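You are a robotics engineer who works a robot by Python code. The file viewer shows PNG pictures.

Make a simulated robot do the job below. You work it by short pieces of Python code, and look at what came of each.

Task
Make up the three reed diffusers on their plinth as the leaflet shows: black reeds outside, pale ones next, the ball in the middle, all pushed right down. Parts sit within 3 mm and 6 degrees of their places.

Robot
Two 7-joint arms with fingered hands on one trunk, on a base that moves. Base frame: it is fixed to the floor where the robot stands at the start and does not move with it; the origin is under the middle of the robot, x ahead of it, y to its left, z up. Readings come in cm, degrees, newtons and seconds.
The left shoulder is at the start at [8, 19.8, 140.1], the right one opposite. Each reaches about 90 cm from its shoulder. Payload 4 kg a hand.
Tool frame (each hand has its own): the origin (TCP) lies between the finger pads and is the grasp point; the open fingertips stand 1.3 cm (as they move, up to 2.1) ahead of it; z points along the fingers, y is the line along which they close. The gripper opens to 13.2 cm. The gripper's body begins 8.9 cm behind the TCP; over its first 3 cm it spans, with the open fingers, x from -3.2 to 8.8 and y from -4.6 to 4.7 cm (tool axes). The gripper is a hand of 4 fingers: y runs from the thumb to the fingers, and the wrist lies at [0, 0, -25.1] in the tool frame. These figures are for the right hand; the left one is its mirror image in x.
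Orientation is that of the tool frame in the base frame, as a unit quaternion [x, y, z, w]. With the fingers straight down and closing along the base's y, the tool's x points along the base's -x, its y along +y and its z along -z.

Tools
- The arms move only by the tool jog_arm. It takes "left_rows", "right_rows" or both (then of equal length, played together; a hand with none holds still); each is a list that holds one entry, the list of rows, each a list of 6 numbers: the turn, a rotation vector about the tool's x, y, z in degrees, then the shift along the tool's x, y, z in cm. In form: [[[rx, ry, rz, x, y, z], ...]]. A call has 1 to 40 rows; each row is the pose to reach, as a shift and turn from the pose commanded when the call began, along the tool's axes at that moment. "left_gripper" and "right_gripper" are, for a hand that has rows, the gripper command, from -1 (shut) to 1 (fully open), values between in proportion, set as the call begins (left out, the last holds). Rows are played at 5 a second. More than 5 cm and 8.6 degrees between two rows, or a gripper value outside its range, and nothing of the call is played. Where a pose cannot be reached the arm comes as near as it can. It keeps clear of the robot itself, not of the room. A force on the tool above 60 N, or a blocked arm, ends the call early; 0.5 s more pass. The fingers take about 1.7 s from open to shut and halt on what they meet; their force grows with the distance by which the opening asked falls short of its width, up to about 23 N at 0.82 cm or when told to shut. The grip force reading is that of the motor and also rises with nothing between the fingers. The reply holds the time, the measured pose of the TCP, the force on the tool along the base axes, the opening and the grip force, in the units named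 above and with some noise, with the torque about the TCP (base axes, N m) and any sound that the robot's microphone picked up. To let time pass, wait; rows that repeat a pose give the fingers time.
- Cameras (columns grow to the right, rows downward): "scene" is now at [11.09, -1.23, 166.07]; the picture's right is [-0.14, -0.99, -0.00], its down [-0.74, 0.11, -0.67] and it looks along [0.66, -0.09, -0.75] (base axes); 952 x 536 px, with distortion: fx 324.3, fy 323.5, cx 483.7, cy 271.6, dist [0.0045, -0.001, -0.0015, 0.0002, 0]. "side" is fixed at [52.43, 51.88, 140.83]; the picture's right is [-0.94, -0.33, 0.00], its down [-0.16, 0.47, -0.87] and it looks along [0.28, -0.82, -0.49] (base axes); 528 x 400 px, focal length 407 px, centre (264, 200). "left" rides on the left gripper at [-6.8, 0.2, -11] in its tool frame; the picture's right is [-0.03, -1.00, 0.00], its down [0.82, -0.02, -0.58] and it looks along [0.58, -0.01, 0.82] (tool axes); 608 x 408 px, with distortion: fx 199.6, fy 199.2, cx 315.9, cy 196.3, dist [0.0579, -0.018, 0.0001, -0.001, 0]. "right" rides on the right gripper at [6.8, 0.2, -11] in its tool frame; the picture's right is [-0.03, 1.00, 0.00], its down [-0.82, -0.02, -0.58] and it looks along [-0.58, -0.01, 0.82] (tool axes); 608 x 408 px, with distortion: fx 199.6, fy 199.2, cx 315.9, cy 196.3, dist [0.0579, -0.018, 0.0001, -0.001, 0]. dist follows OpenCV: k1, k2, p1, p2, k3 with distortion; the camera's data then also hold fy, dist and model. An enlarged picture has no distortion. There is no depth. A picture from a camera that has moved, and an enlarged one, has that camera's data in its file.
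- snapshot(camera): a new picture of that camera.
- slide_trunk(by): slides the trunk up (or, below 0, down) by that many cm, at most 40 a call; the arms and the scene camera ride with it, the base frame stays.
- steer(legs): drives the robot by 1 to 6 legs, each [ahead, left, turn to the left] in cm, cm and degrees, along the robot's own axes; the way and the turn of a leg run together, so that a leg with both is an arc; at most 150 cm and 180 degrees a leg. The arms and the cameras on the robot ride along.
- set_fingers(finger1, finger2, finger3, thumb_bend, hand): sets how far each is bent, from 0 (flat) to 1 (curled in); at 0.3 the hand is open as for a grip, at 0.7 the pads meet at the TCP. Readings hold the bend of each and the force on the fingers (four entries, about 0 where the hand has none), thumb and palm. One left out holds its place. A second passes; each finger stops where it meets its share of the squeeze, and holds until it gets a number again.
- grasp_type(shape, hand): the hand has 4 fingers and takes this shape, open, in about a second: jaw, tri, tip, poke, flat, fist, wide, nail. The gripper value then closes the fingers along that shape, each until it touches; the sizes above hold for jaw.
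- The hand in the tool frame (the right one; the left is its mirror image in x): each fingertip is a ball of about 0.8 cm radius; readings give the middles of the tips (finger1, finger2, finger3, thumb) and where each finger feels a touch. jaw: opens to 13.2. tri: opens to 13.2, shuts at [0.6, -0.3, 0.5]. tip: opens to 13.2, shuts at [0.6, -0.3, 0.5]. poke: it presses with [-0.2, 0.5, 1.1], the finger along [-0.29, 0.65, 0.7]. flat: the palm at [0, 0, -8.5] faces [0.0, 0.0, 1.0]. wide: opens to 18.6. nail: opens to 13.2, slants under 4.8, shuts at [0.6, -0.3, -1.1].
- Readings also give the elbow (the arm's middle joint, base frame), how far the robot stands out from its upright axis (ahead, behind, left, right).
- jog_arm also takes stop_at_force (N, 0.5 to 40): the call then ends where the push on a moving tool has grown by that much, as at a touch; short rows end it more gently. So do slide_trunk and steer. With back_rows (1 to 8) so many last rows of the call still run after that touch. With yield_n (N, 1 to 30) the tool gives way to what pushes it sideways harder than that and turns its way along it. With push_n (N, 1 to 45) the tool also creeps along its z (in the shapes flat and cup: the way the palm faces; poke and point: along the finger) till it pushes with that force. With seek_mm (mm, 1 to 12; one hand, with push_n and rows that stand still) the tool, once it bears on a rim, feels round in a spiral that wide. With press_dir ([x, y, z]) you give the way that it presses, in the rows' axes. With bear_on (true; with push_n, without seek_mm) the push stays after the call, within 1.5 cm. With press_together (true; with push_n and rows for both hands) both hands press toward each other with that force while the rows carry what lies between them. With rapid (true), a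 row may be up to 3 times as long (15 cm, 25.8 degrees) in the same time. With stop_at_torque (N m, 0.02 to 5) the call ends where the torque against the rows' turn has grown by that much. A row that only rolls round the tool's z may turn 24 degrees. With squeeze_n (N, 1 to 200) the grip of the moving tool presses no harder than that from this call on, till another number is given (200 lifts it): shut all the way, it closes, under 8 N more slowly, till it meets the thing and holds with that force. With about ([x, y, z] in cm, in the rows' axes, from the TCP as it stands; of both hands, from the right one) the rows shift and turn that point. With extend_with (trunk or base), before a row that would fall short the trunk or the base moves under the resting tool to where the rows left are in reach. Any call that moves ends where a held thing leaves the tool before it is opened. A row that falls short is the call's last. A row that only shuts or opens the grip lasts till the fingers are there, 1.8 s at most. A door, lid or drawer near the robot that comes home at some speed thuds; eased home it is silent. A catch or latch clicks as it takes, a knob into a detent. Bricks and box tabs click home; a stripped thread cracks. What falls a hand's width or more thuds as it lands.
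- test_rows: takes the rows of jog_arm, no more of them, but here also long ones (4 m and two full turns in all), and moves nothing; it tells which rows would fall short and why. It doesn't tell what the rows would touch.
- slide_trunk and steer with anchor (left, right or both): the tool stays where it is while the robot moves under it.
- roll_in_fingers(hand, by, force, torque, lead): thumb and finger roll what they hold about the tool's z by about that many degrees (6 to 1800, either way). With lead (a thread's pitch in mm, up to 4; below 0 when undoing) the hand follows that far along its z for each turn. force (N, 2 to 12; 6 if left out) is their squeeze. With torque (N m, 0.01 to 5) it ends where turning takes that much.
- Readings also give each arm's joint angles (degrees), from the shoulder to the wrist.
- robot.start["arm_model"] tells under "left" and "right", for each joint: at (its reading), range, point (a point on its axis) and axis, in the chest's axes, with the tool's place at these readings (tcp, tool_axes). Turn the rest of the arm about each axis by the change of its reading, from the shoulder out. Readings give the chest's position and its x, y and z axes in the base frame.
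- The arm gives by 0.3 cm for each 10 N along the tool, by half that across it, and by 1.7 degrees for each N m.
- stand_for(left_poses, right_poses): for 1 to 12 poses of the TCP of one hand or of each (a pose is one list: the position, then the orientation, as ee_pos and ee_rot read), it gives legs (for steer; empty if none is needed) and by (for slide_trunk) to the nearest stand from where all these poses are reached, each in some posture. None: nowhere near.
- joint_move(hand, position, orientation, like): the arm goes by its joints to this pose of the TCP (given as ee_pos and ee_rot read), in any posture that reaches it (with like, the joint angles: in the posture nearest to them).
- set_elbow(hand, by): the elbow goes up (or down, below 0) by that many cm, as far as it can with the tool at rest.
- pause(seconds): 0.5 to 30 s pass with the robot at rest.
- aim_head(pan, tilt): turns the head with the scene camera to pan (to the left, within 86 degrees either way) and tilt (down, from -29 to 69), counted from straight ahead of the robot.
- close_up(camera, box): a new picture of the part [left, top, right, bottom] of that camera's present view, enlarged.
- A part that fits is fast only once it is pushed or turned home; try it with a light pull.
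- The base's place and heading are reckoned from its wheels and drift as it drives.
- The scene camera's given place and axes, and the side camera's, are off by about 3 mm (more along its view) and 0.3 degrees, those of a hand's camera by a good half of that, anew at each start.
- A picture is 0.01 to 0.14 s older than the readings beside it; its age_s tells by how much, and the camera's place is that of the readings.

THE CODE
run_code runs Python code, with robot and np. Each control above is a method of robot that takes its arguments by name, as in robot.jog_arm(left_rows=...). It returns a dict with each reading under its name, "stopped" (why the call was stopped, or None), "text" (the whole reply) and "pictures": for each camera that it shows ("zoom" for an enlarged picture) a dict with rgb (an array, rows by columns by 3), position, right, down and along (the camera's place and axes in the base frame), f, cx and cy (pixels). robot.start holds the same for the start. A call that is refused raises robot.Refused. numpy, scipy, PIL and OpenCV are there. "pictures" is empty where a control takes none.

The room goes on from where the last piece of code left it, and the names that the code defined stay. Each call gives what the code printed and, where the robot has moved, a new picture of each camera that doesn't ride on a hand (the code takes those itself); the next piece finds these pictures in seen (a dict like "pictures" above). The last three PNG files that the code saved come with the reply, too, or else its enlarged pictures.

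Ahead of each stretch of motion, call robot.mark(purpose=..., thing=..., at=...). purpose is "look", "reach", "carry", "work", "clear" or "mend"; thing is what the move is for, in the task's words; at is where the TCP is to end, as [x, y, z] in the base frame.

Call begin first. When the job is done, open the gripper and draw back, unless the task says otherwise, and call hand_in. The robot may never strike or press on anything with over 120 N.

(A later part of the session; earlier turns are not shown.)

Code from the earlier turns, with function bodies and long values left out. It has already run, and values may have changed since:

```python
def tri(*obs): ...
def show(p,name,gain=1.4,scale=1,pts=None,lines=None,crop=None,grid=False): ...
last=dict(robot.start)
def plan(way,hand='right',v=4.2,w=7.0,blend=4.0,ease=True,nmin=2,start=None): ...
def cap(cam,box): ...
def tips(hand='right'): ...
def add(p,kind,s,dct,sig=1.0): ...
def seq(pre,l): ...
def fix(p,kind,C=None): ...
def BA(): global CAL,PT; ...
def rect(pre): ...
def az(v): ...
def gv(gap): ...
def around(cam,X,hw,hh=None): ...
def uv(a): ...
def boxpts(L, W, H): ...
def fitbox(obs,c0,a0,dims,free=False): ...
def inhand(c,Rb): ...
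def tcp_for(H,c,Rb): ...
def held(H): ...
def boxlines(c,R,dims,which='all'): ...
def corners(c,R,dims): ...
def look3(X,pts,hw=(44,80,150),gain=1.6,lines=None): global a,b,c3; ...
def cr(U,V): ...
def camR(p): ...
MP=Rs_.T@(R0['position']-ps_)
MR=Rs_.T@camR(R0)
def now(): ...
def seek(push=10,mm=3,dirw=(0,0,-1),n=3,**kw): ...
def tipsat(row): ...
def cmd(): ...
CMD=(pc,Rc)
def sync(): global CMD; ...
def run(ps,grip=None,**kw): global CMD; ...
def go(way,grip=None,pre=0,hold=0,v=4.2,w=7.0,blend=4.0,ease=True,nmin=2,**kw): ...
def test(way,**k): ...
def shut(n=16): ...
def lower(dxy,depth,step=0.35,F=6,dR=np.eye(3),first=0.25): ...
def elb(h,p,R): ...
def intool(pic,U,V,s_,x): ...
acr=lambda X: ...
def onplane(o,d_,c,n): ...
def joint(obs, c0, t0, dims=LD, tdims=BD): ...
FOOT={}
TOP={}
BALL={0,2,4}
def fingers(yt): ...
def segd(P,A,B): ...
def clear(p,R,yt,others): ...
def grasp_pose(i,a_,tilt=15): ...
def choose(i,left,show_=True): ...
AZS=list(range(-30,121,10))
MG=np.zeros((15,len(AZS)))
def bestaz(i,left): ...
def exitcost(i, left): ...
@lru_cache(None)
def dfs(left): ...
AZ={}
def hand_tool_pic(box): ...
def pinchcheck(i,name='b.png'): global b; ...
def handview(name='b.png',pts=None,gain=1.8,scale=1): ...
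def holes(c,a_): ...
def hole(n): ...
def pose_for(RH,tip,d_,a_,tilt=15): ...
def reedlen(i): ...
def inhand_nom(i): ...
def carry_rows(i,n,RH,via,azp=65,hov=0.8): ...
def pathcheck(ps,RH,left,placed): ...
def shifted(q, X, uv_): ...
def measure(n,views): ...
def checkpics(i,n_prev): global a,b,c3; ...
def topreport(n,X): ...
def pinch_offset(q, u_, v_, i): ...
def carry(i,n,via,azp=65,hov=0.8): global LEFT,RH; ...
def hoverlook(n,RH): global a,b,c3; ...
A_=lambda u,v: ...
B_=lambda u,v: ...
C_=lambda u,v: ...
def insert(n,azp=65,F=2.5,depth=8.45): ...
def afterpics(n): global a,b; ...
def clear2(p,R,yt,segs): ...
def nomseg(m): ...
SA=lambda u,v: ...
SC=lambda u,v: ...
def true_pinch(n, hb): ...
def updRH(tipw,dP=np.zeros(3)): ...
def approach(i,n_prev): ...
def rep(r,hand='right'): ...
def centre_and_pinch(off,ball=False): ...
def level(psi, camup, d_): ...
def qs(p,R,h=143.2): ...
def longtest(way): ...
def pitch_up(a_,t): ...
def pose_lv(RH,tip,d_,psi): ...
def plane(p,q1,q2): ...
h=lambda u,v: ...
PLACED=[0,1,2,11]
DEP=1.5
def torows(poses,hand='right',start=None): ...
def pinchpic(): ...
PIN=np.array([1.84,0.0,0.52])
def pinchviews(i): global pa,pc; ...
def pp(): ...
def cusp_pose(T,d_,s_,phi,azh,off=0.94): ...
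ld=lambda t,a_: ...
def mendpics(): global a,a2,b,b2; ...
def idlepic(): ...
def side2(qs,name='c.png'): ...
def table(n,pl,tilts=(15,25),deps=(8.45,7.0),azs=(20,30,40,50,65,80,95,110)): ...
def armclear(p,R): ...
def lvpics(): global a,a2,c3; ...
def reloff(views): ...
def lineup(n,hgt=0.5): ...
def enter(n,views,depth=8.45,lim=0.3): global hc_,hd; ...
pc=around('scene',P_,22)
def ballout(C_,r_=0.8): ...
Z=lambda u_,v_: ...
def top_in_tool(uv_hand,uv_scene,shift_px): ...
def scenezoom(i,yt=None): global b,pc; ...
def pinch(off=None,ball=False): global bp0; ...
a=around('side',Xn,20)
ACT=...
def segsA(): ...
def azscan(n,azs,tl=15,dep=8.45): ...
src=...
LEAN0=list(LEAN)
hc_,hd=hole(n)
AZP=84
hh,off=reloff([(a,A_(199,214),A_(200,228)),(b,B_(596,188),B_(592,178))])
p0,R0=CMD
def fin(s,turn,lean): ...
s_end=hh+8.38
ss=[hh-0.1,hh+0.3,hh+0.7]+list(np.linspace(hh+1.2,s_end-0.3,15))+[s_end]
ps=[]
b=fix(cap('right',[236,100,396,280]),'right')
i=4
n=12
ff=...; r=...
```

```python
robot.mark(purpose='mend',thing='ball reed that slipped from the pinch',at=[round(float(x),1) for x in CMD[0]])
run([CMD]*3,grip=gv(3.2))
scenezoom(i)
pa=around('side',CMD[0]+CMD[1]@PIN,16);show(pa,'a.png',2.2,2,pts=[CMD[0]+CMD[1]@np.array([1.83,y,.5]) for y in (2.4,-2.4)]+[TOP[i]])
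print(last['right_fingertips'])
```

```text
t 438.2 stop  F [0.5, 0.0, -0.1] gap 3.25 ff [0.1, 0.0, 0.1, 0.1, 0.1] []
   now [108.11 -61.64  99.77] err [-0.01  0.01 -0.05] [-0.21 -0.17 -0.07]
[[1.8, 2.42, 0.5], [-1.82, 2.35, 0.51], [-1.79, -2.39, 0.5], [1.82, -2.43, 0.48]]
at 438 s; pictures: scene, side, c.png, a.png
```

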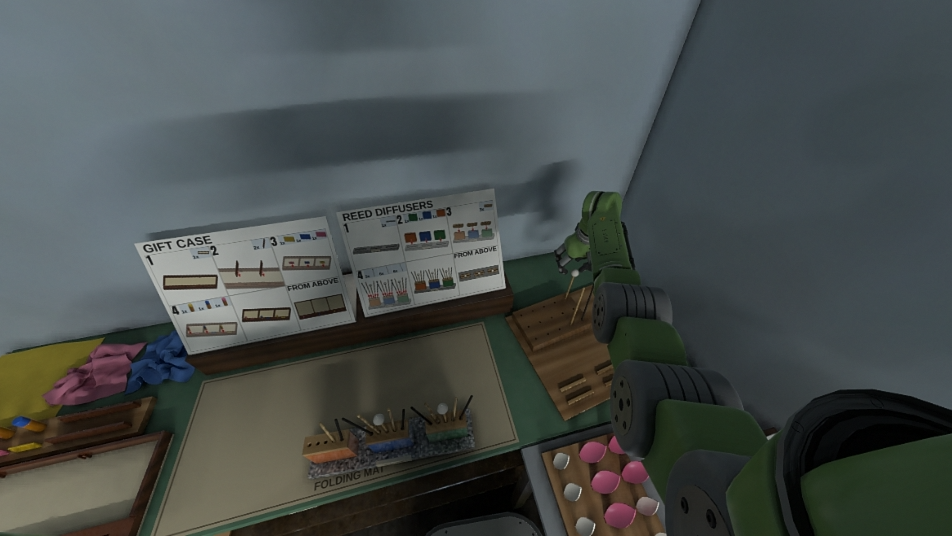

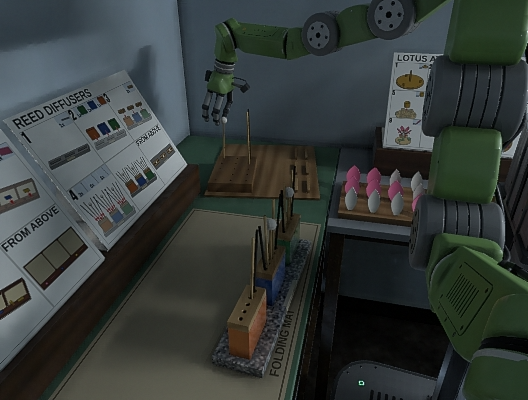

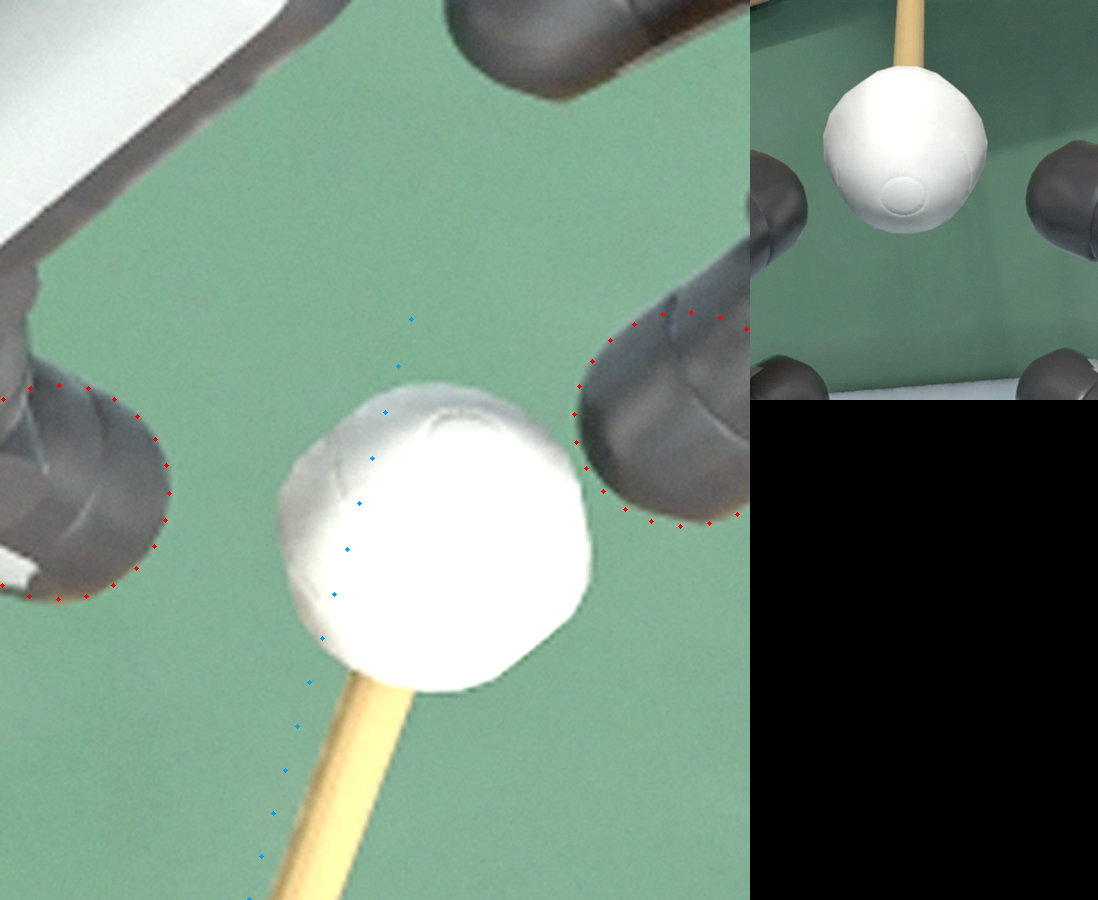

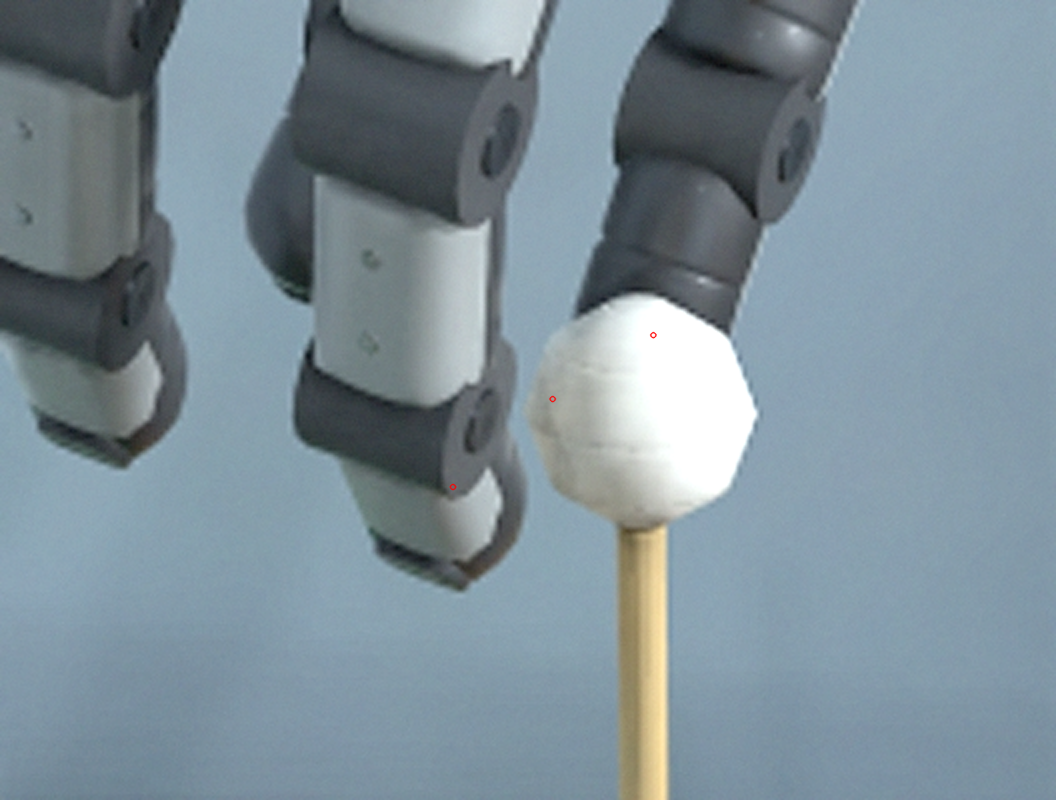

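```python
def ball_in_tool(uv_hand,uv_scene,sh_scene,uv_side,sh_side):
    p,R=CMD;M=R@MR
    qh={**b,'position':p+R@MP,'right':M[:,0],'down':M[:,1],'along':M[:,2]}
    obs=[(qh,*uv_hand),(pc,*Z(uv_scene[0]-sh_scene[0],uv_scene[1]-sh_scene[1])),(pa,*h(uv_side[0]-sh_side[0],uv_side[1]-sh_side[1]))]
    for sel in ((0,1),(0,2),(1,2),(0,1,2)):
        X,e=tri(*[obs[k] for k in sel]);t=R.T@(X-p)-np.array([1.83,0,0.5]);print(sel,t,e)
    return t,X
t,X=ball_in_tool((155+130+7,149+3),(435,537),(3,-2),(642,410),(-9,3))
print(X,TOP[i])
```

```text
(0, 1) [ 0.9  -0.13 -0.3 ] [0.02, 0.02]
(0, 2) [ 0.94 -0.13 -0.33] [0.01, 0.01]
(1, 2) [ 0.93 -0.11 -0.34] [0.02, 0.02]
(0, 1, 2) [ 0.93 -0.12 -0.33] [0.01, 0.03, 0.02]
[105.49 -61.78  99.  ] [106.5  -61.71  98.99]
at 438 s; pictures: none, as the robot has not moved
```

```python
p,R=CMD;TOP[i]=X.copy();u=(X-FOOT[i]);u/=np.linalg.norm(u)
G=X-u*2.35;p1=G-R@np.array([1.83,0.0,0.5]);print(p1-p,R.T@u)
pm=p+(p1-p)-(-u)*2.0
ps=[(pm,R),(p1+u*0.8,R),(p1,R),(p1,R)]
assert 'every row' in robot.test_rows(right_rows=torows(ps,start=CMD))['text']
run(ps[:3])
scenezoom(i)
pa=around('side',CMD[0]+CMD[1]@PIN,16);P_=CMD[0]+CMD[1]@np.array([1.83,0,.5]);show(pa,'a.png',2.2,2,pts=[CMD[0]+CMD[1]@np.array([1.83,y,.5]) for y in (2.42,-2.42)]+[P_+u*2.35,P_,P_-u*2])
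```

```text
[-0.85 -0.13 -2.24] [-0.18 -0.01 -0.98]
t 439.2 stop  F [0.7, 0.9, -0.7] gap 3.25 ff [0.0, 0.0, 0.1, 0.0, 0.1] []
   now [107.19 -61.72  97.65] err [-0.08  0.06  0.07] [-0.27 -0.11 -0.12]
at 439 s; pictures: scene, side, c.png, a.png
```

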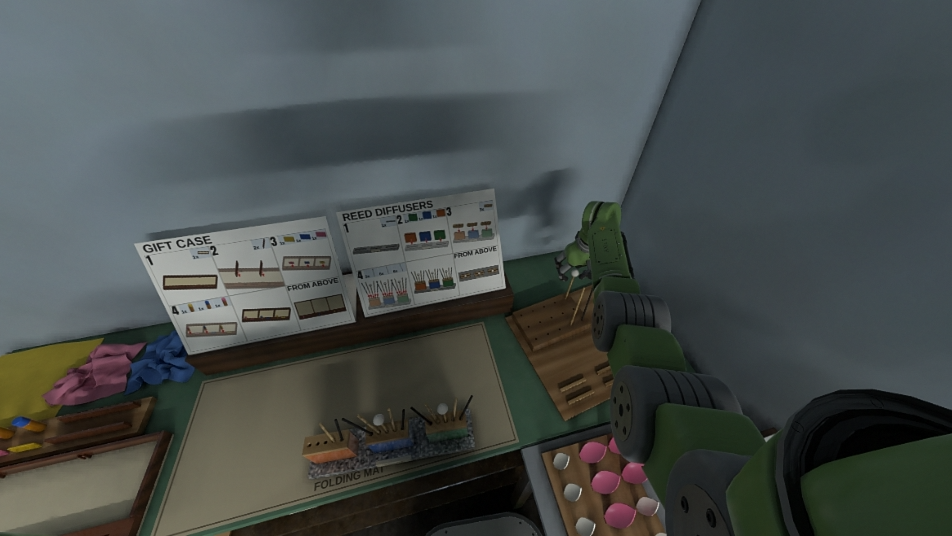

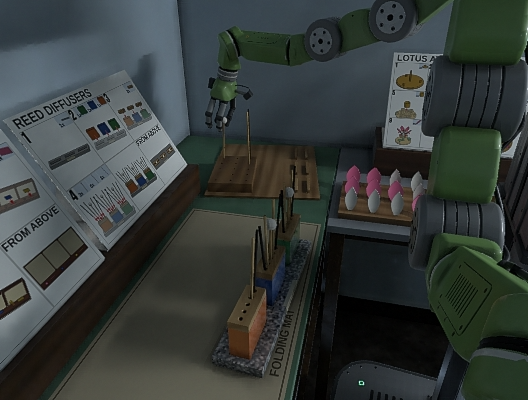

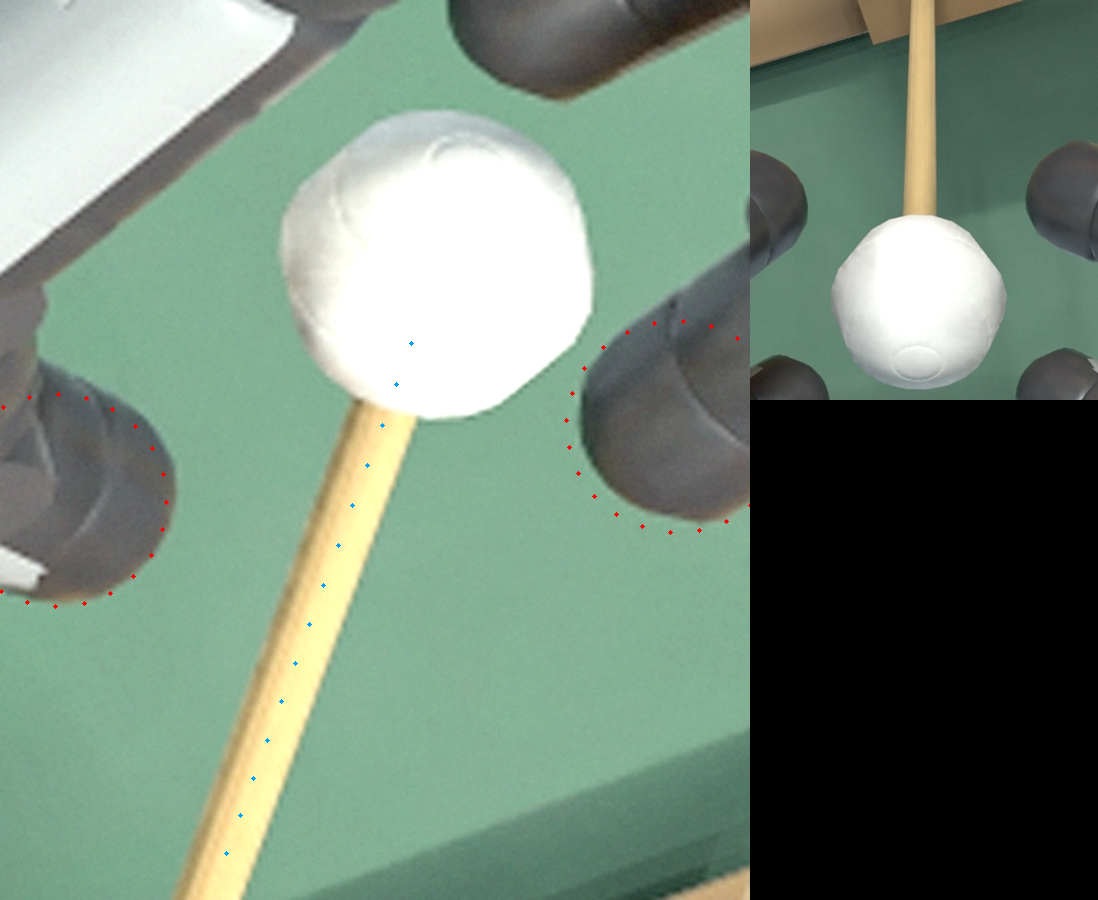

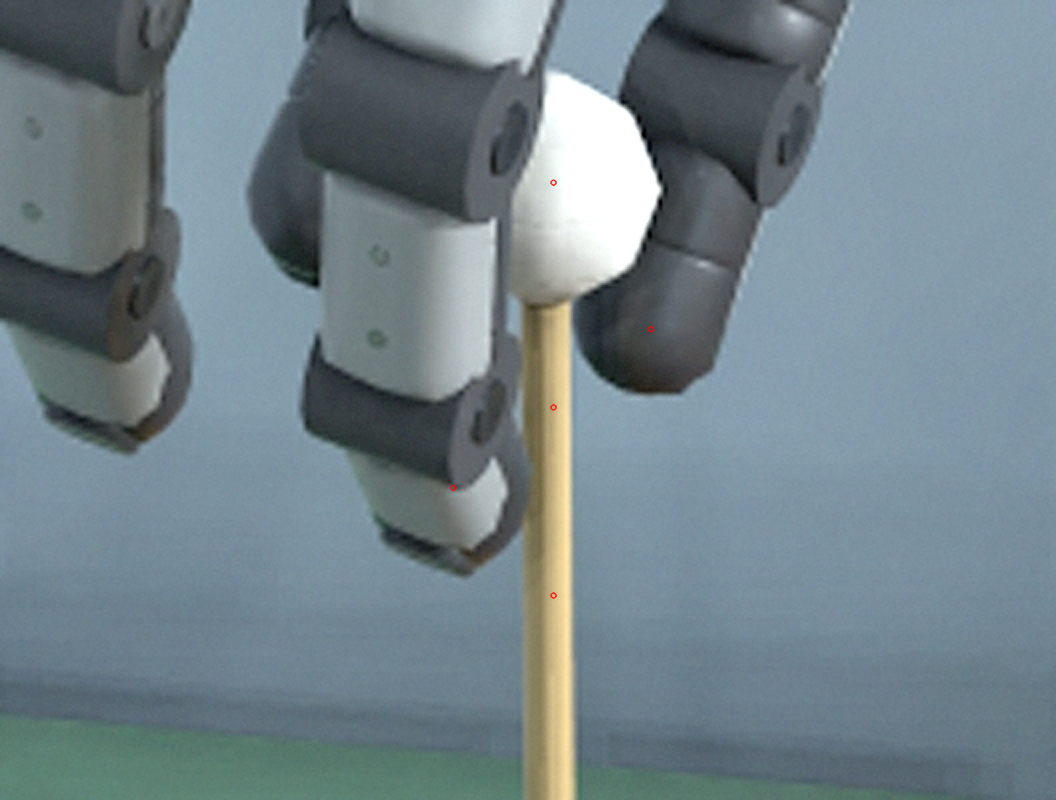

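```python
r=run([CMD]*5,grip=gv(0.08),squeeze_n=4);ff=last['right_finger forces']
if min(ff[0],ff[4])<2: r=run([CMD]*2);ff=last['right_finger forces']
print(r.get('right_touch'),r['right_fingertips']);bp0=pinchpic();show(bp0,'b.png',1.8,1)
pa=around('side',CMD[0]+CMD[1]@PIN,16);show(pa,'a.png',2.2,1)
```

```text
t 442.0 stop  F [-0.6, -0.7, 0.0] gap 0.02 ff [4.2, 0.1, 0.1, 0.1, 4.3] []
   now [107.28 -61.72  97.72] err [0.   0.06 0.15] [-0.24 -0.08 -0.14]
[[1.7, 0.3, 0.57], None, None, [1.72, -0.16, 0.53]] [[1.81, 0.89, 0.57], [-1.83, 0.38, 0.45], [-1.79, -0.79, 0.53], [1.75, -0.69, 0.51]]
at 442 s; pictures: scene, side, b.png, a.png
```

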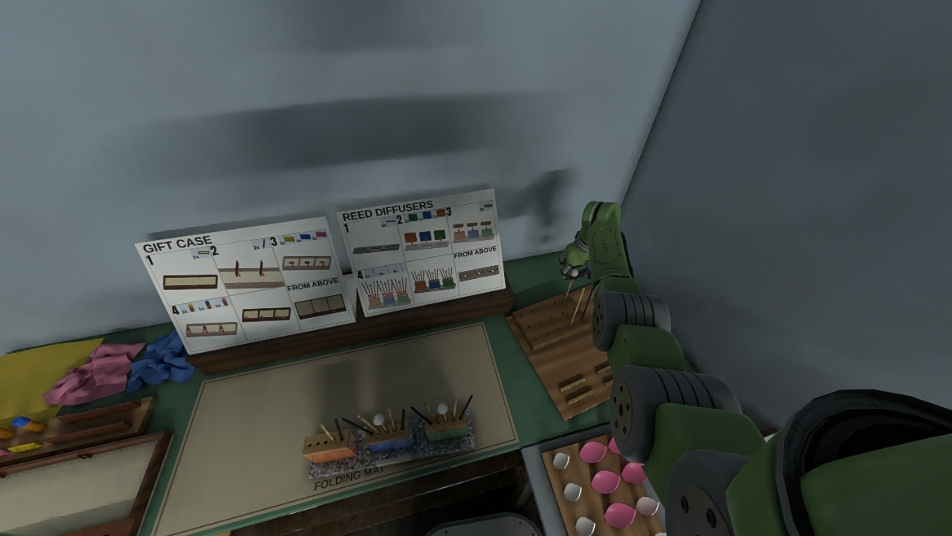

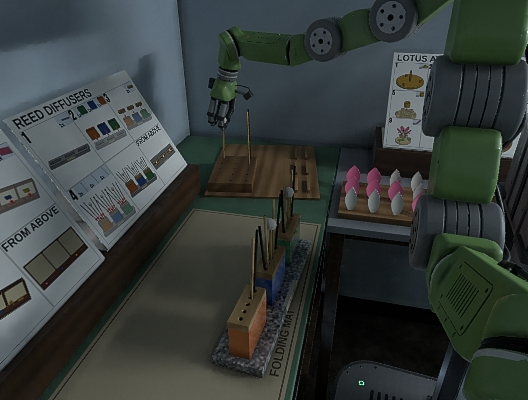

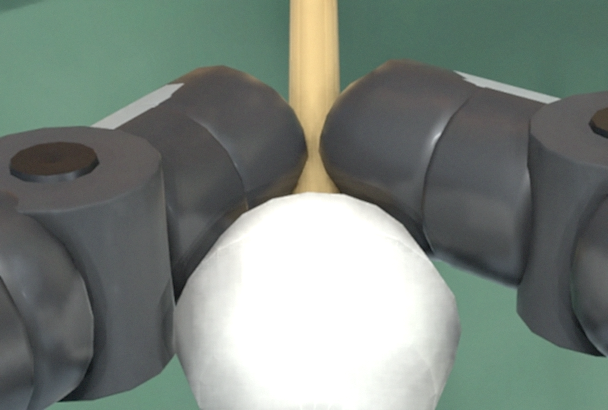

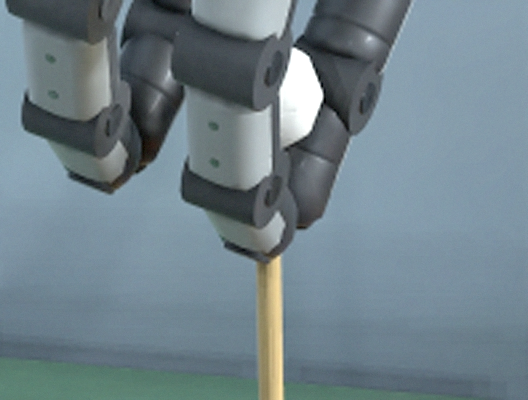

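```python
_rl=reedlen
def reedlen(i): return 13.95 if i==4 else (16.15 if i in BALL else 20-DEP)
RHn=inhand_nom(i);hc_,hd=hole(n);S=segsA()
res={a_:min(float(clear2(*pose_for(RHn,hc_-hd*dd,hd,a_),yt,S)) for dd in (8.4,7,5.5,4) for yt in (0.8,2.7)) for a_ in (55,65,75,85)};print(res)
AZP=68
print(armclear(*pose_for(RHn,hc_-hd*8.4,hd,AZP)))
assert res[65]>0.5
carry(i,n,[(103,-54,8),(86,-15,48)],azp=AZP,hov=1.0);pp()
```

```text
{55: 0.7243146044985932, 65: 1.0177416253880307, 75: 1.2420443467403806, 85: 1.4176071396615024}
(21, np.float64(4.6), array([ 56., -24., 119.]), array([ 71.,   2., 123.]), array([-60.,  43., -11.,  72., 143., 115.,  45.]))
rows 26 rack 7.1 placed 1.3 hand 5.5 every row is in reach
t 448.1 stop  F [-0.1, -0.4, -0.7] gap 0.02 ff [2.9, 0.0, 0.0, 0.0, 3.0] []
   now [ 72.31   6.51 107.14] err [-0.1   0.18 -0.26] [ 0.02 -0.   -0.19]
pred hole [[207.0, 226.0], [600.0, 179.0], [992.0, 207.0]]
[[1.7, 0.2, 0.6], None, None, [1.57, -0.15, 0.58]]
at 448 s; pictures: scene, side, a.png, b.png
```

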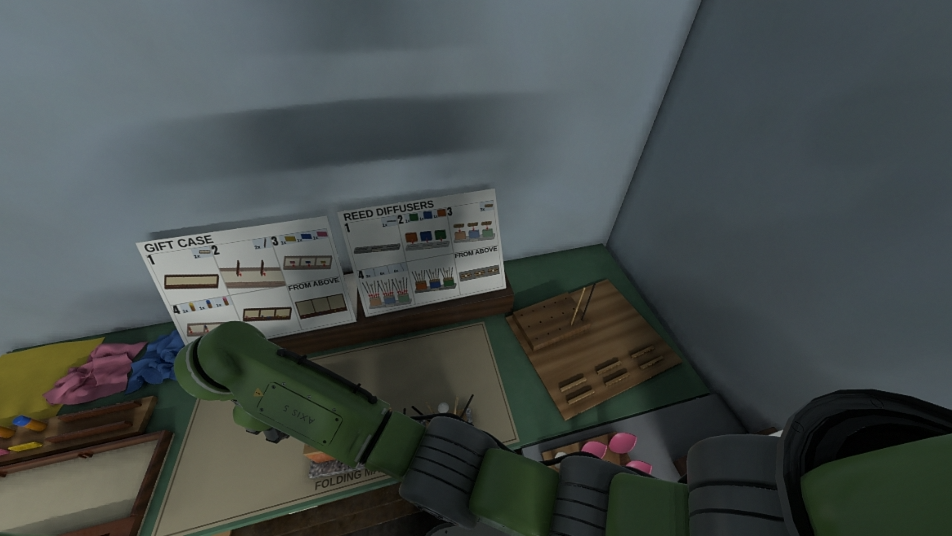

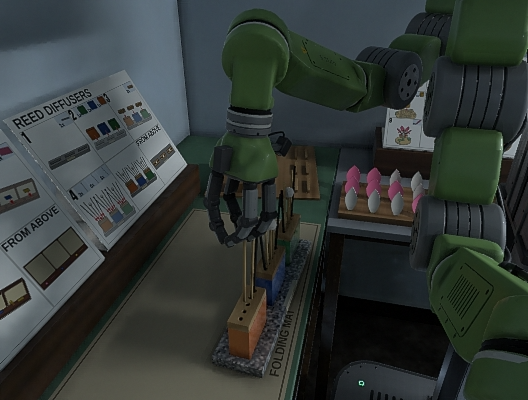

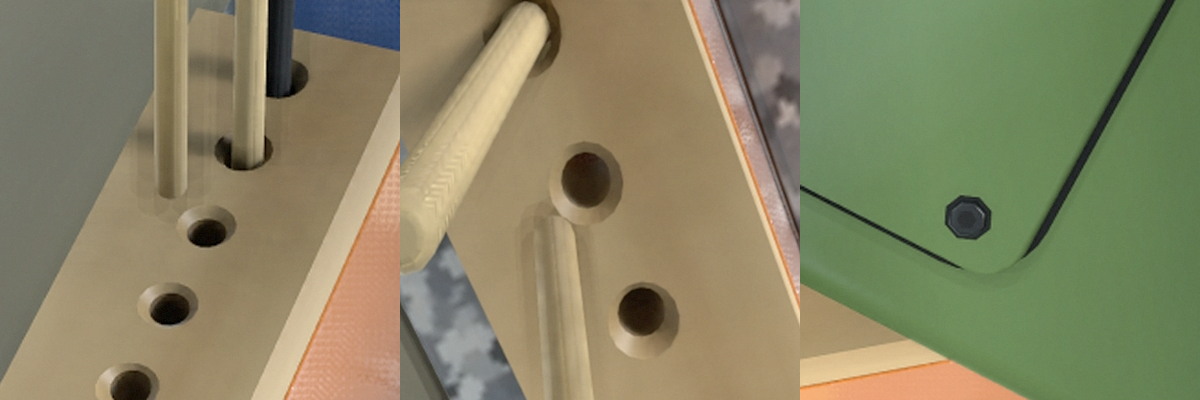

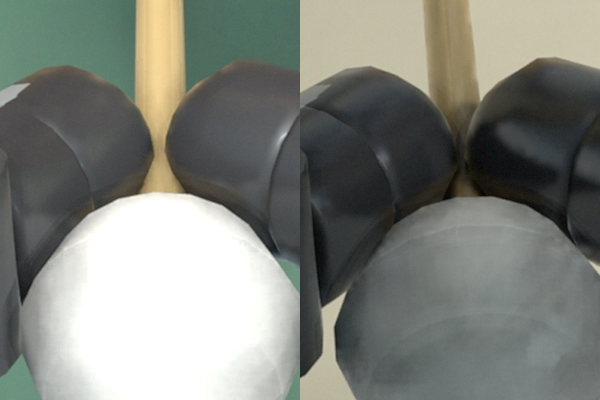

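```python
tipw=measure(n,[(a,A_(173,191),A_(206,227)),(b,B_(557,234),B_(586,183))])
dP=true_pinch(n,B_(586,183))
RH=updRH(tipw,dP*0.6+CMD[1]@np.array([-0.15,0.03,0]))
lineup(n,0.45)
```

```text
tip-hole [0.46 0.18 0.76] along 0.76 off [0.46 0.18 0.  ] [0.0, 0.0]
pinch off [-0.2   0.39  0.  ]
length 14.23 turn 2.3
t 449.0 stop  F [0.1, 0.2, 0.4] gap 0.02 ff [3.0, 0.0, 0.0, 0.0, 3.0] []
   now [ 72.32   6.01 106.92] err [-0.21  0.08 -0.17] [-0.15 -0.17 -0.06]
pred hole [[207.0, 226.0], [598.0, 179.0], [991.0, 208.0]]
at 449 s; pictures: scene, side, a.png
```

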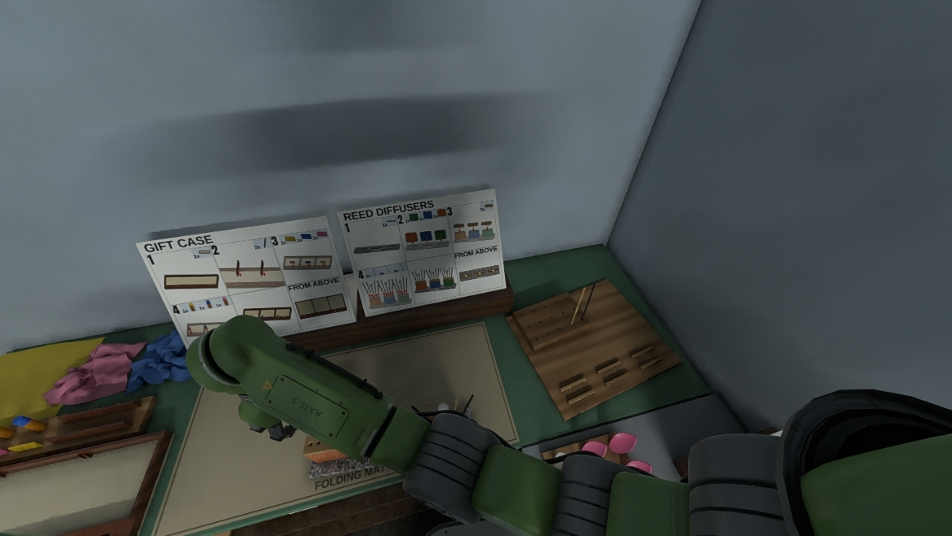

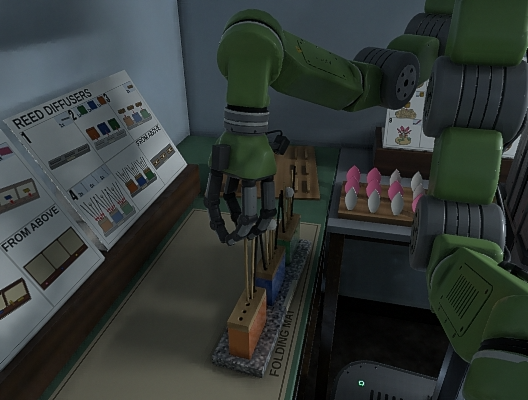

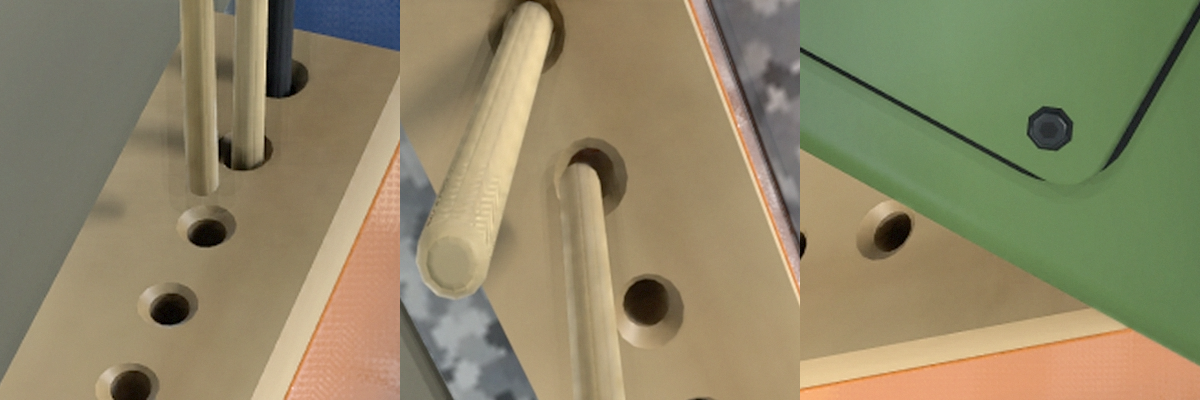

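```python
enter(n,[(a,A_(204,188),A_(206,227)),(b,B_(582,181),B_(590,178))],depth=8.25)
```

```text
height 0.62 off [ 0.06 -0.17  0.  ] [0.02, 0.02]
t 453.5 stop  F [-0.3, -0.7, 0.0] gap 0.02 ff [2.8, 0.0, 0.0, 0.1, 3.0] []
   now [72.39  6.17 98.23] err [-0.08  0.06  0.01] [-0.05 -0.14 -0.1 ]
depth 8.25 [[1.71, 0.3, 0.6], None, None, [1.65, -0.19, 0.64]]
[[1.71, 0.3, 0.6], None, None, [1.65, -0.19, 0.64]]
at 454 s; pictures: scene, side, a.png, b.png
```

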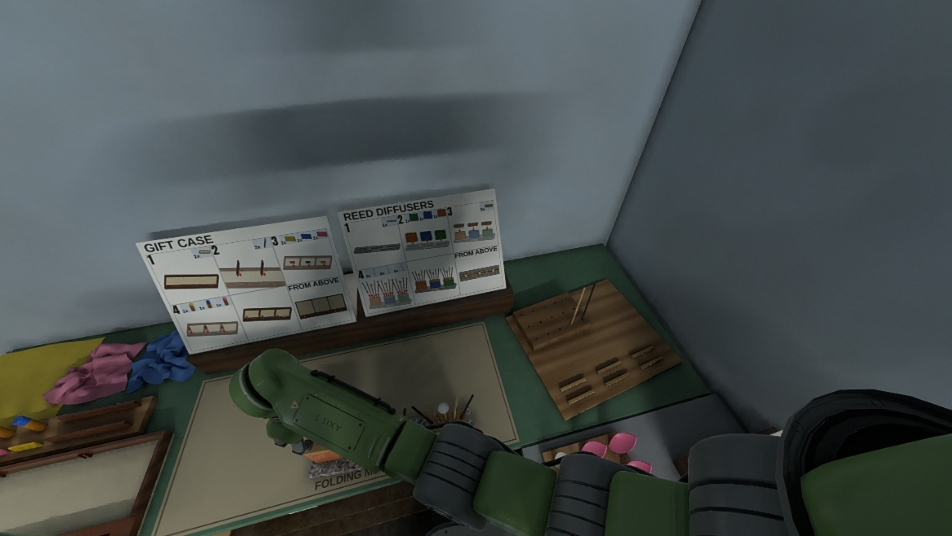

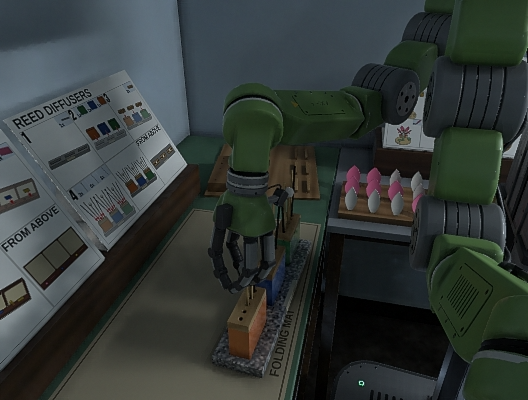

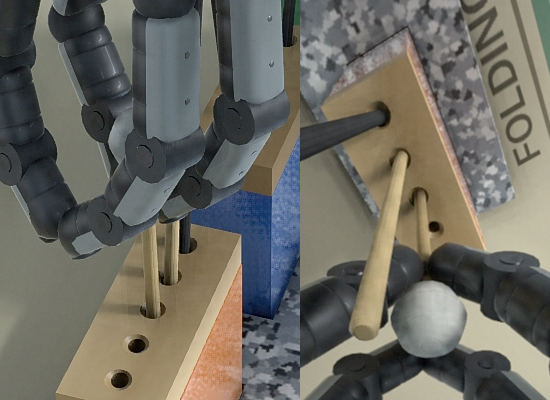

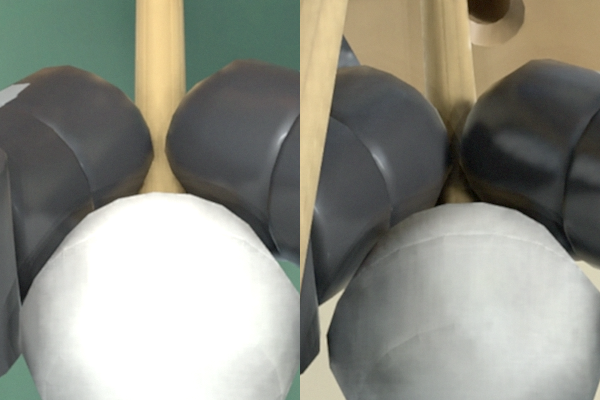

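```python
PLACED.append(12)
src3=src.replace('def approach(','def approach_low(').replace('rel=[CMD]*2+','rel=[CMD]*3+').replace('for z in (0.8,2.6)]','for z in (0.7,2.4,4.8)]').replace('h0=7.2','h0=9.6');exec(src3)
i=13;n=13;AZ[13]=70
print([round(float(clear(*grasp_pose(13,a_)[:2],1.8,{14})),1) for a_ in (40,50,60,70,80)])
approach_low(i,12)
checkpics(i,12);scenezoom(i)
```

```text
[-0.2, 0.3, 0.8, 1.3, 1.8]
rows 25 clear 1.3 1.8 every row is in reach
t 456.3 stop  F [0.0, 0.4, 0.0] gap 3.81 ff [0.0, 0.1, 0.0, 0.1, 0.0] []
   now [ 72.21   6.24 102.89] err [-0.26  0.13 -0.12] [ 0.02 -0.2  -0.02]
t 461.7 stop  F [0.3, -0.2, -0.3] gap 1.97 ff [0.1, 0.1, 0.1, 0.0, 0.0] []
   now [ 97.41 -59.11 102.21] err [-0.03 -0.11  0.02] [-0.3  -0.17  0.07]
at 462 s; pictures: scene, side, a.png, c.png
```

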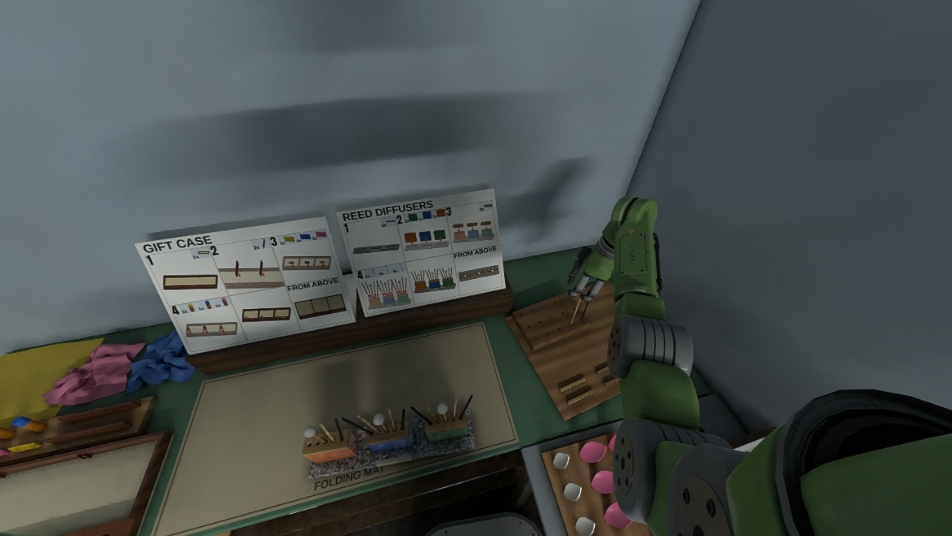

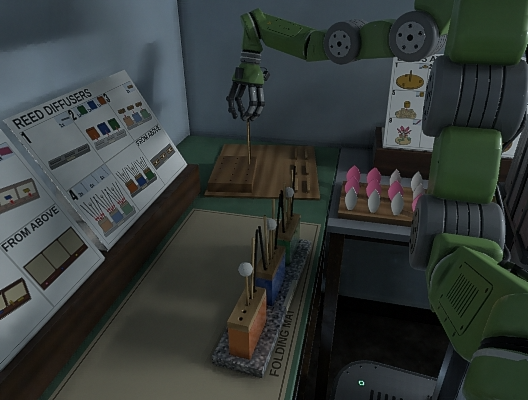

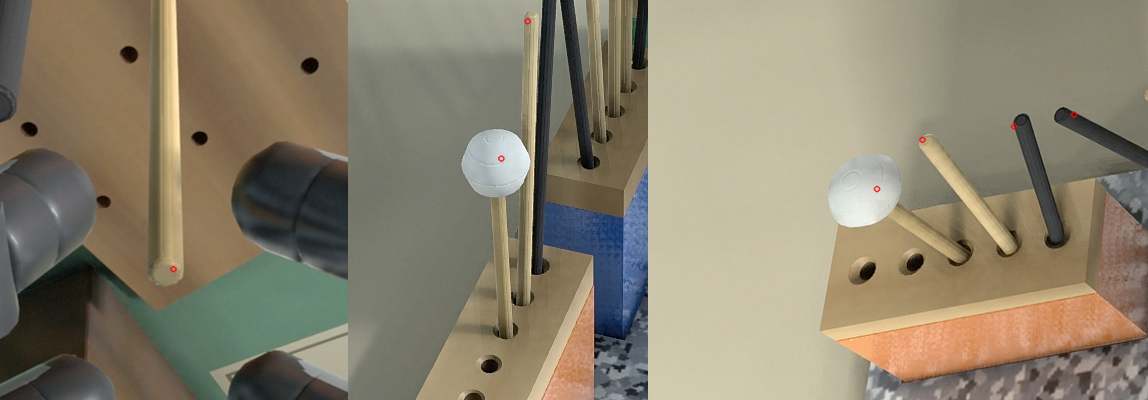

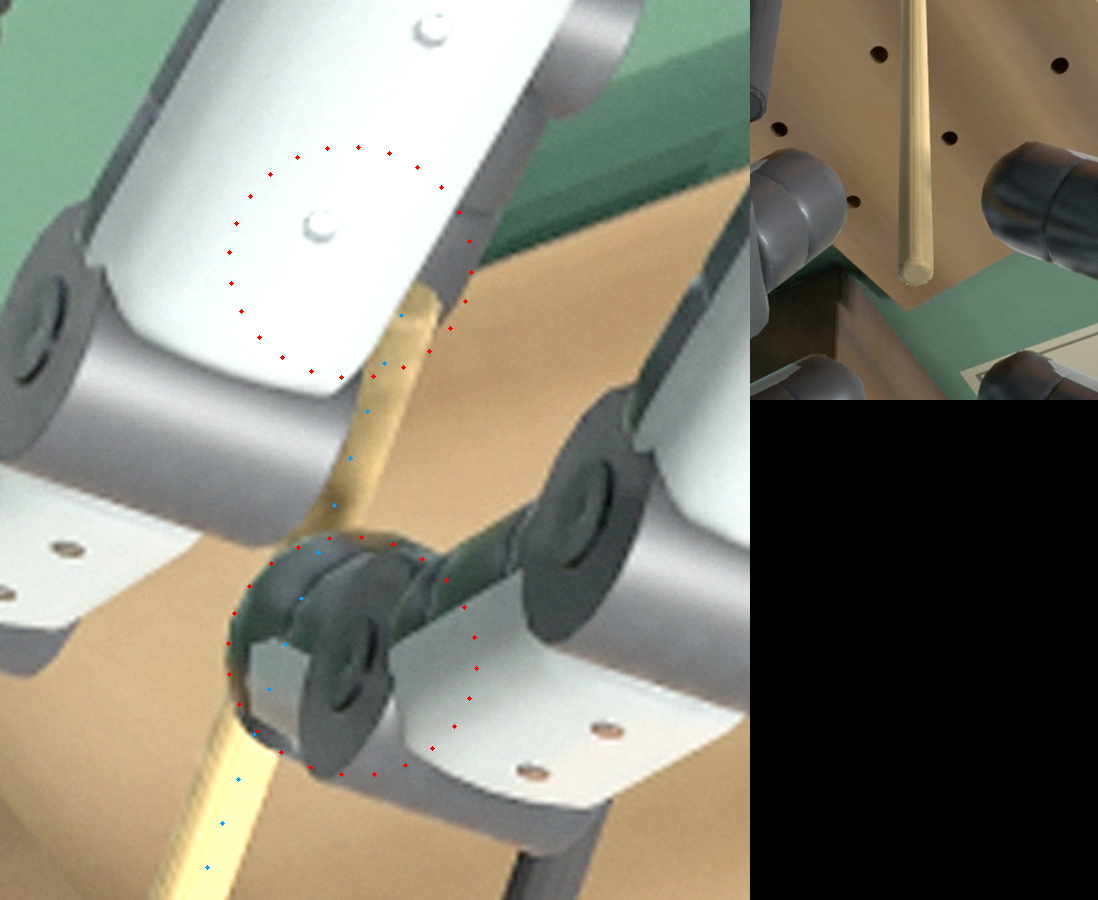

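```python
X,e=tri(SA(495,163),SC(864,191));topreport(12,X);ACT[12]=X
off,d=top_in_tool((166+130,271),(402,305),(-2,-5));assert abs(off[0])<0.1
azscan(13,(25,30,35,40,50))
pinch();AZP=36
carry(i,n,[(93,-52,66),(84,-10,44)],azp=AZP,hov=1.1);pp()
```

```text
12 top [71.78  5.13 99.41] out 7.82 lean fan 2.8 (nom 0 ) lean out 0.1 dev 2.8
dep 1.48 off [ 0.02 -0.09 -0.  ] [0.02, 0.02]
{25: [0.77, 0.6], 30: [0.79, 0.65], 35: [0.82, 0.71], 40: [0.86, 0.78], 50: [0.94, 0.93]}
t 463.9 stop  F [0.4, -0.6, 0.4] gap 0.0 ff [4.9, 0.1, 0.1, 0.1, 4.8] []
   now [ 97.44 -59.07 102.16] err [-0.   -0.07 -0.03] [-0.32 -0.17  0.06]
[[1.85, 0.24, 0.65], None, None, [1.71, -0.26, 0.59]] [[1.75, 0.94, 0.66], [-1.72, 0.68, 0.48], [-1.82, -0.5, 0.48], [1.73, -0.69, 0.48]]
rows 25 rack 2.7 placed 0.8 hand 2.2 every row is in reach
t 470.1 stop  F [0.6, -0.2, -0.2] gap 0.0 ff [4.5, 0.0, 0.1, 0.2, 4.5] []
   now [ 72.98   9.22 112.05] err [-0.04 -0.16  0.05] [ 0.14 -0.04  0.12]
pred hole [[201.0, 227.0], [599.0, 181.0], [990.0, 208.0]]
[[1.78, 0.27, 0.59], None, None, [1.59, -0.26, 0.63]]
at 470 s; pictures: scene, side, a.png, b.png
```

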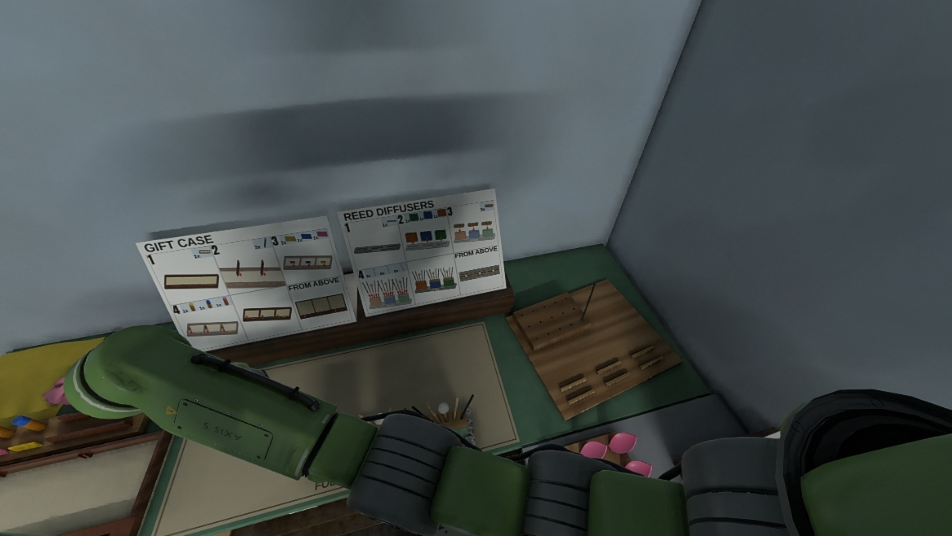

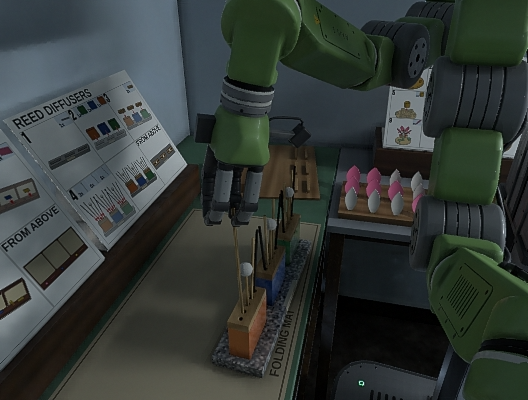

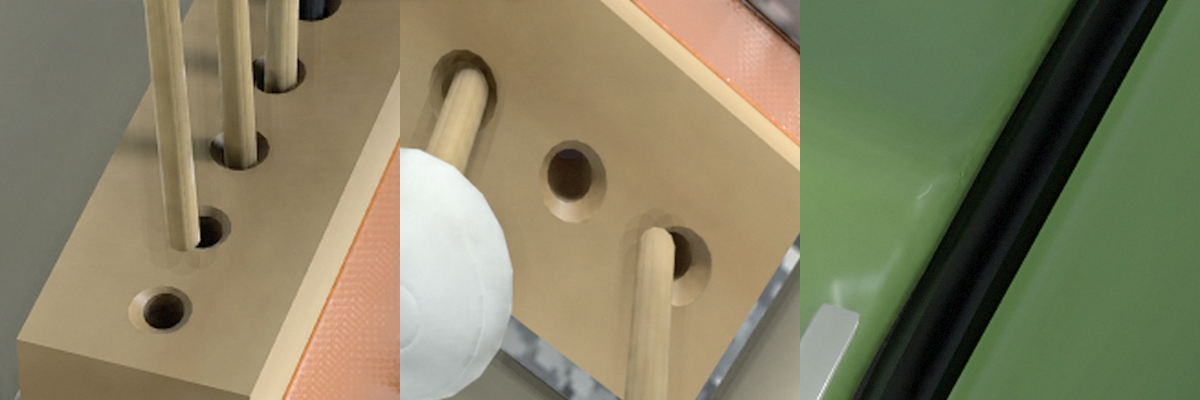

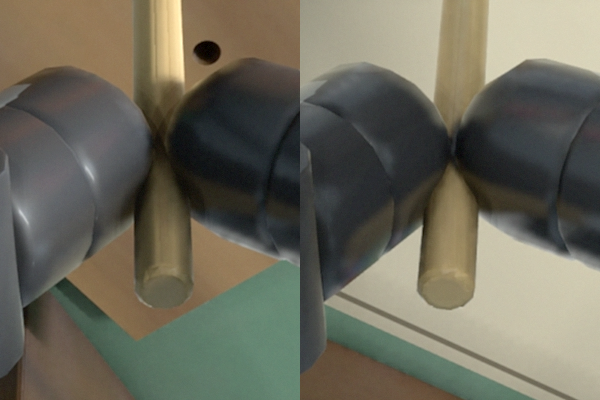

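```python
hc_,hd=hole(n)
tipw=measure(n,[(a,A_(184,243),A_(201,228)),(b,B_(657,245),B_(573,181))])
dP=true_pinch(n,B_(573,181))
RH=updRH(tipw,dP*0.6+CMD[1]@np.array([-0.1,0.0,0]))
lineup(n,0.55)
```

```text
tip-hole [-0.27  1.27  0.98] along 1.1 off [-0.27  1.16 -0.11] [0.01, 0.01]
pinch off [-0.01  0.21  0.  ]
length 18.57 turn 3.2
t 471.3 stop  F [0.4, 0.0, 0.6] gap 0.0 ff [3.8, 0.1, 0.1, 0.0, 3.8] []
   now [ 72.77   9.06 111.3 ] err [-0.16 -0.14 -0.17] [-0.04 -0.23  0.01]
pred hole [[201.0, 227.0], [602.0, 178.0], [990.0, 207.0]]
at 471 s; pictures: scene, side, a.png
```

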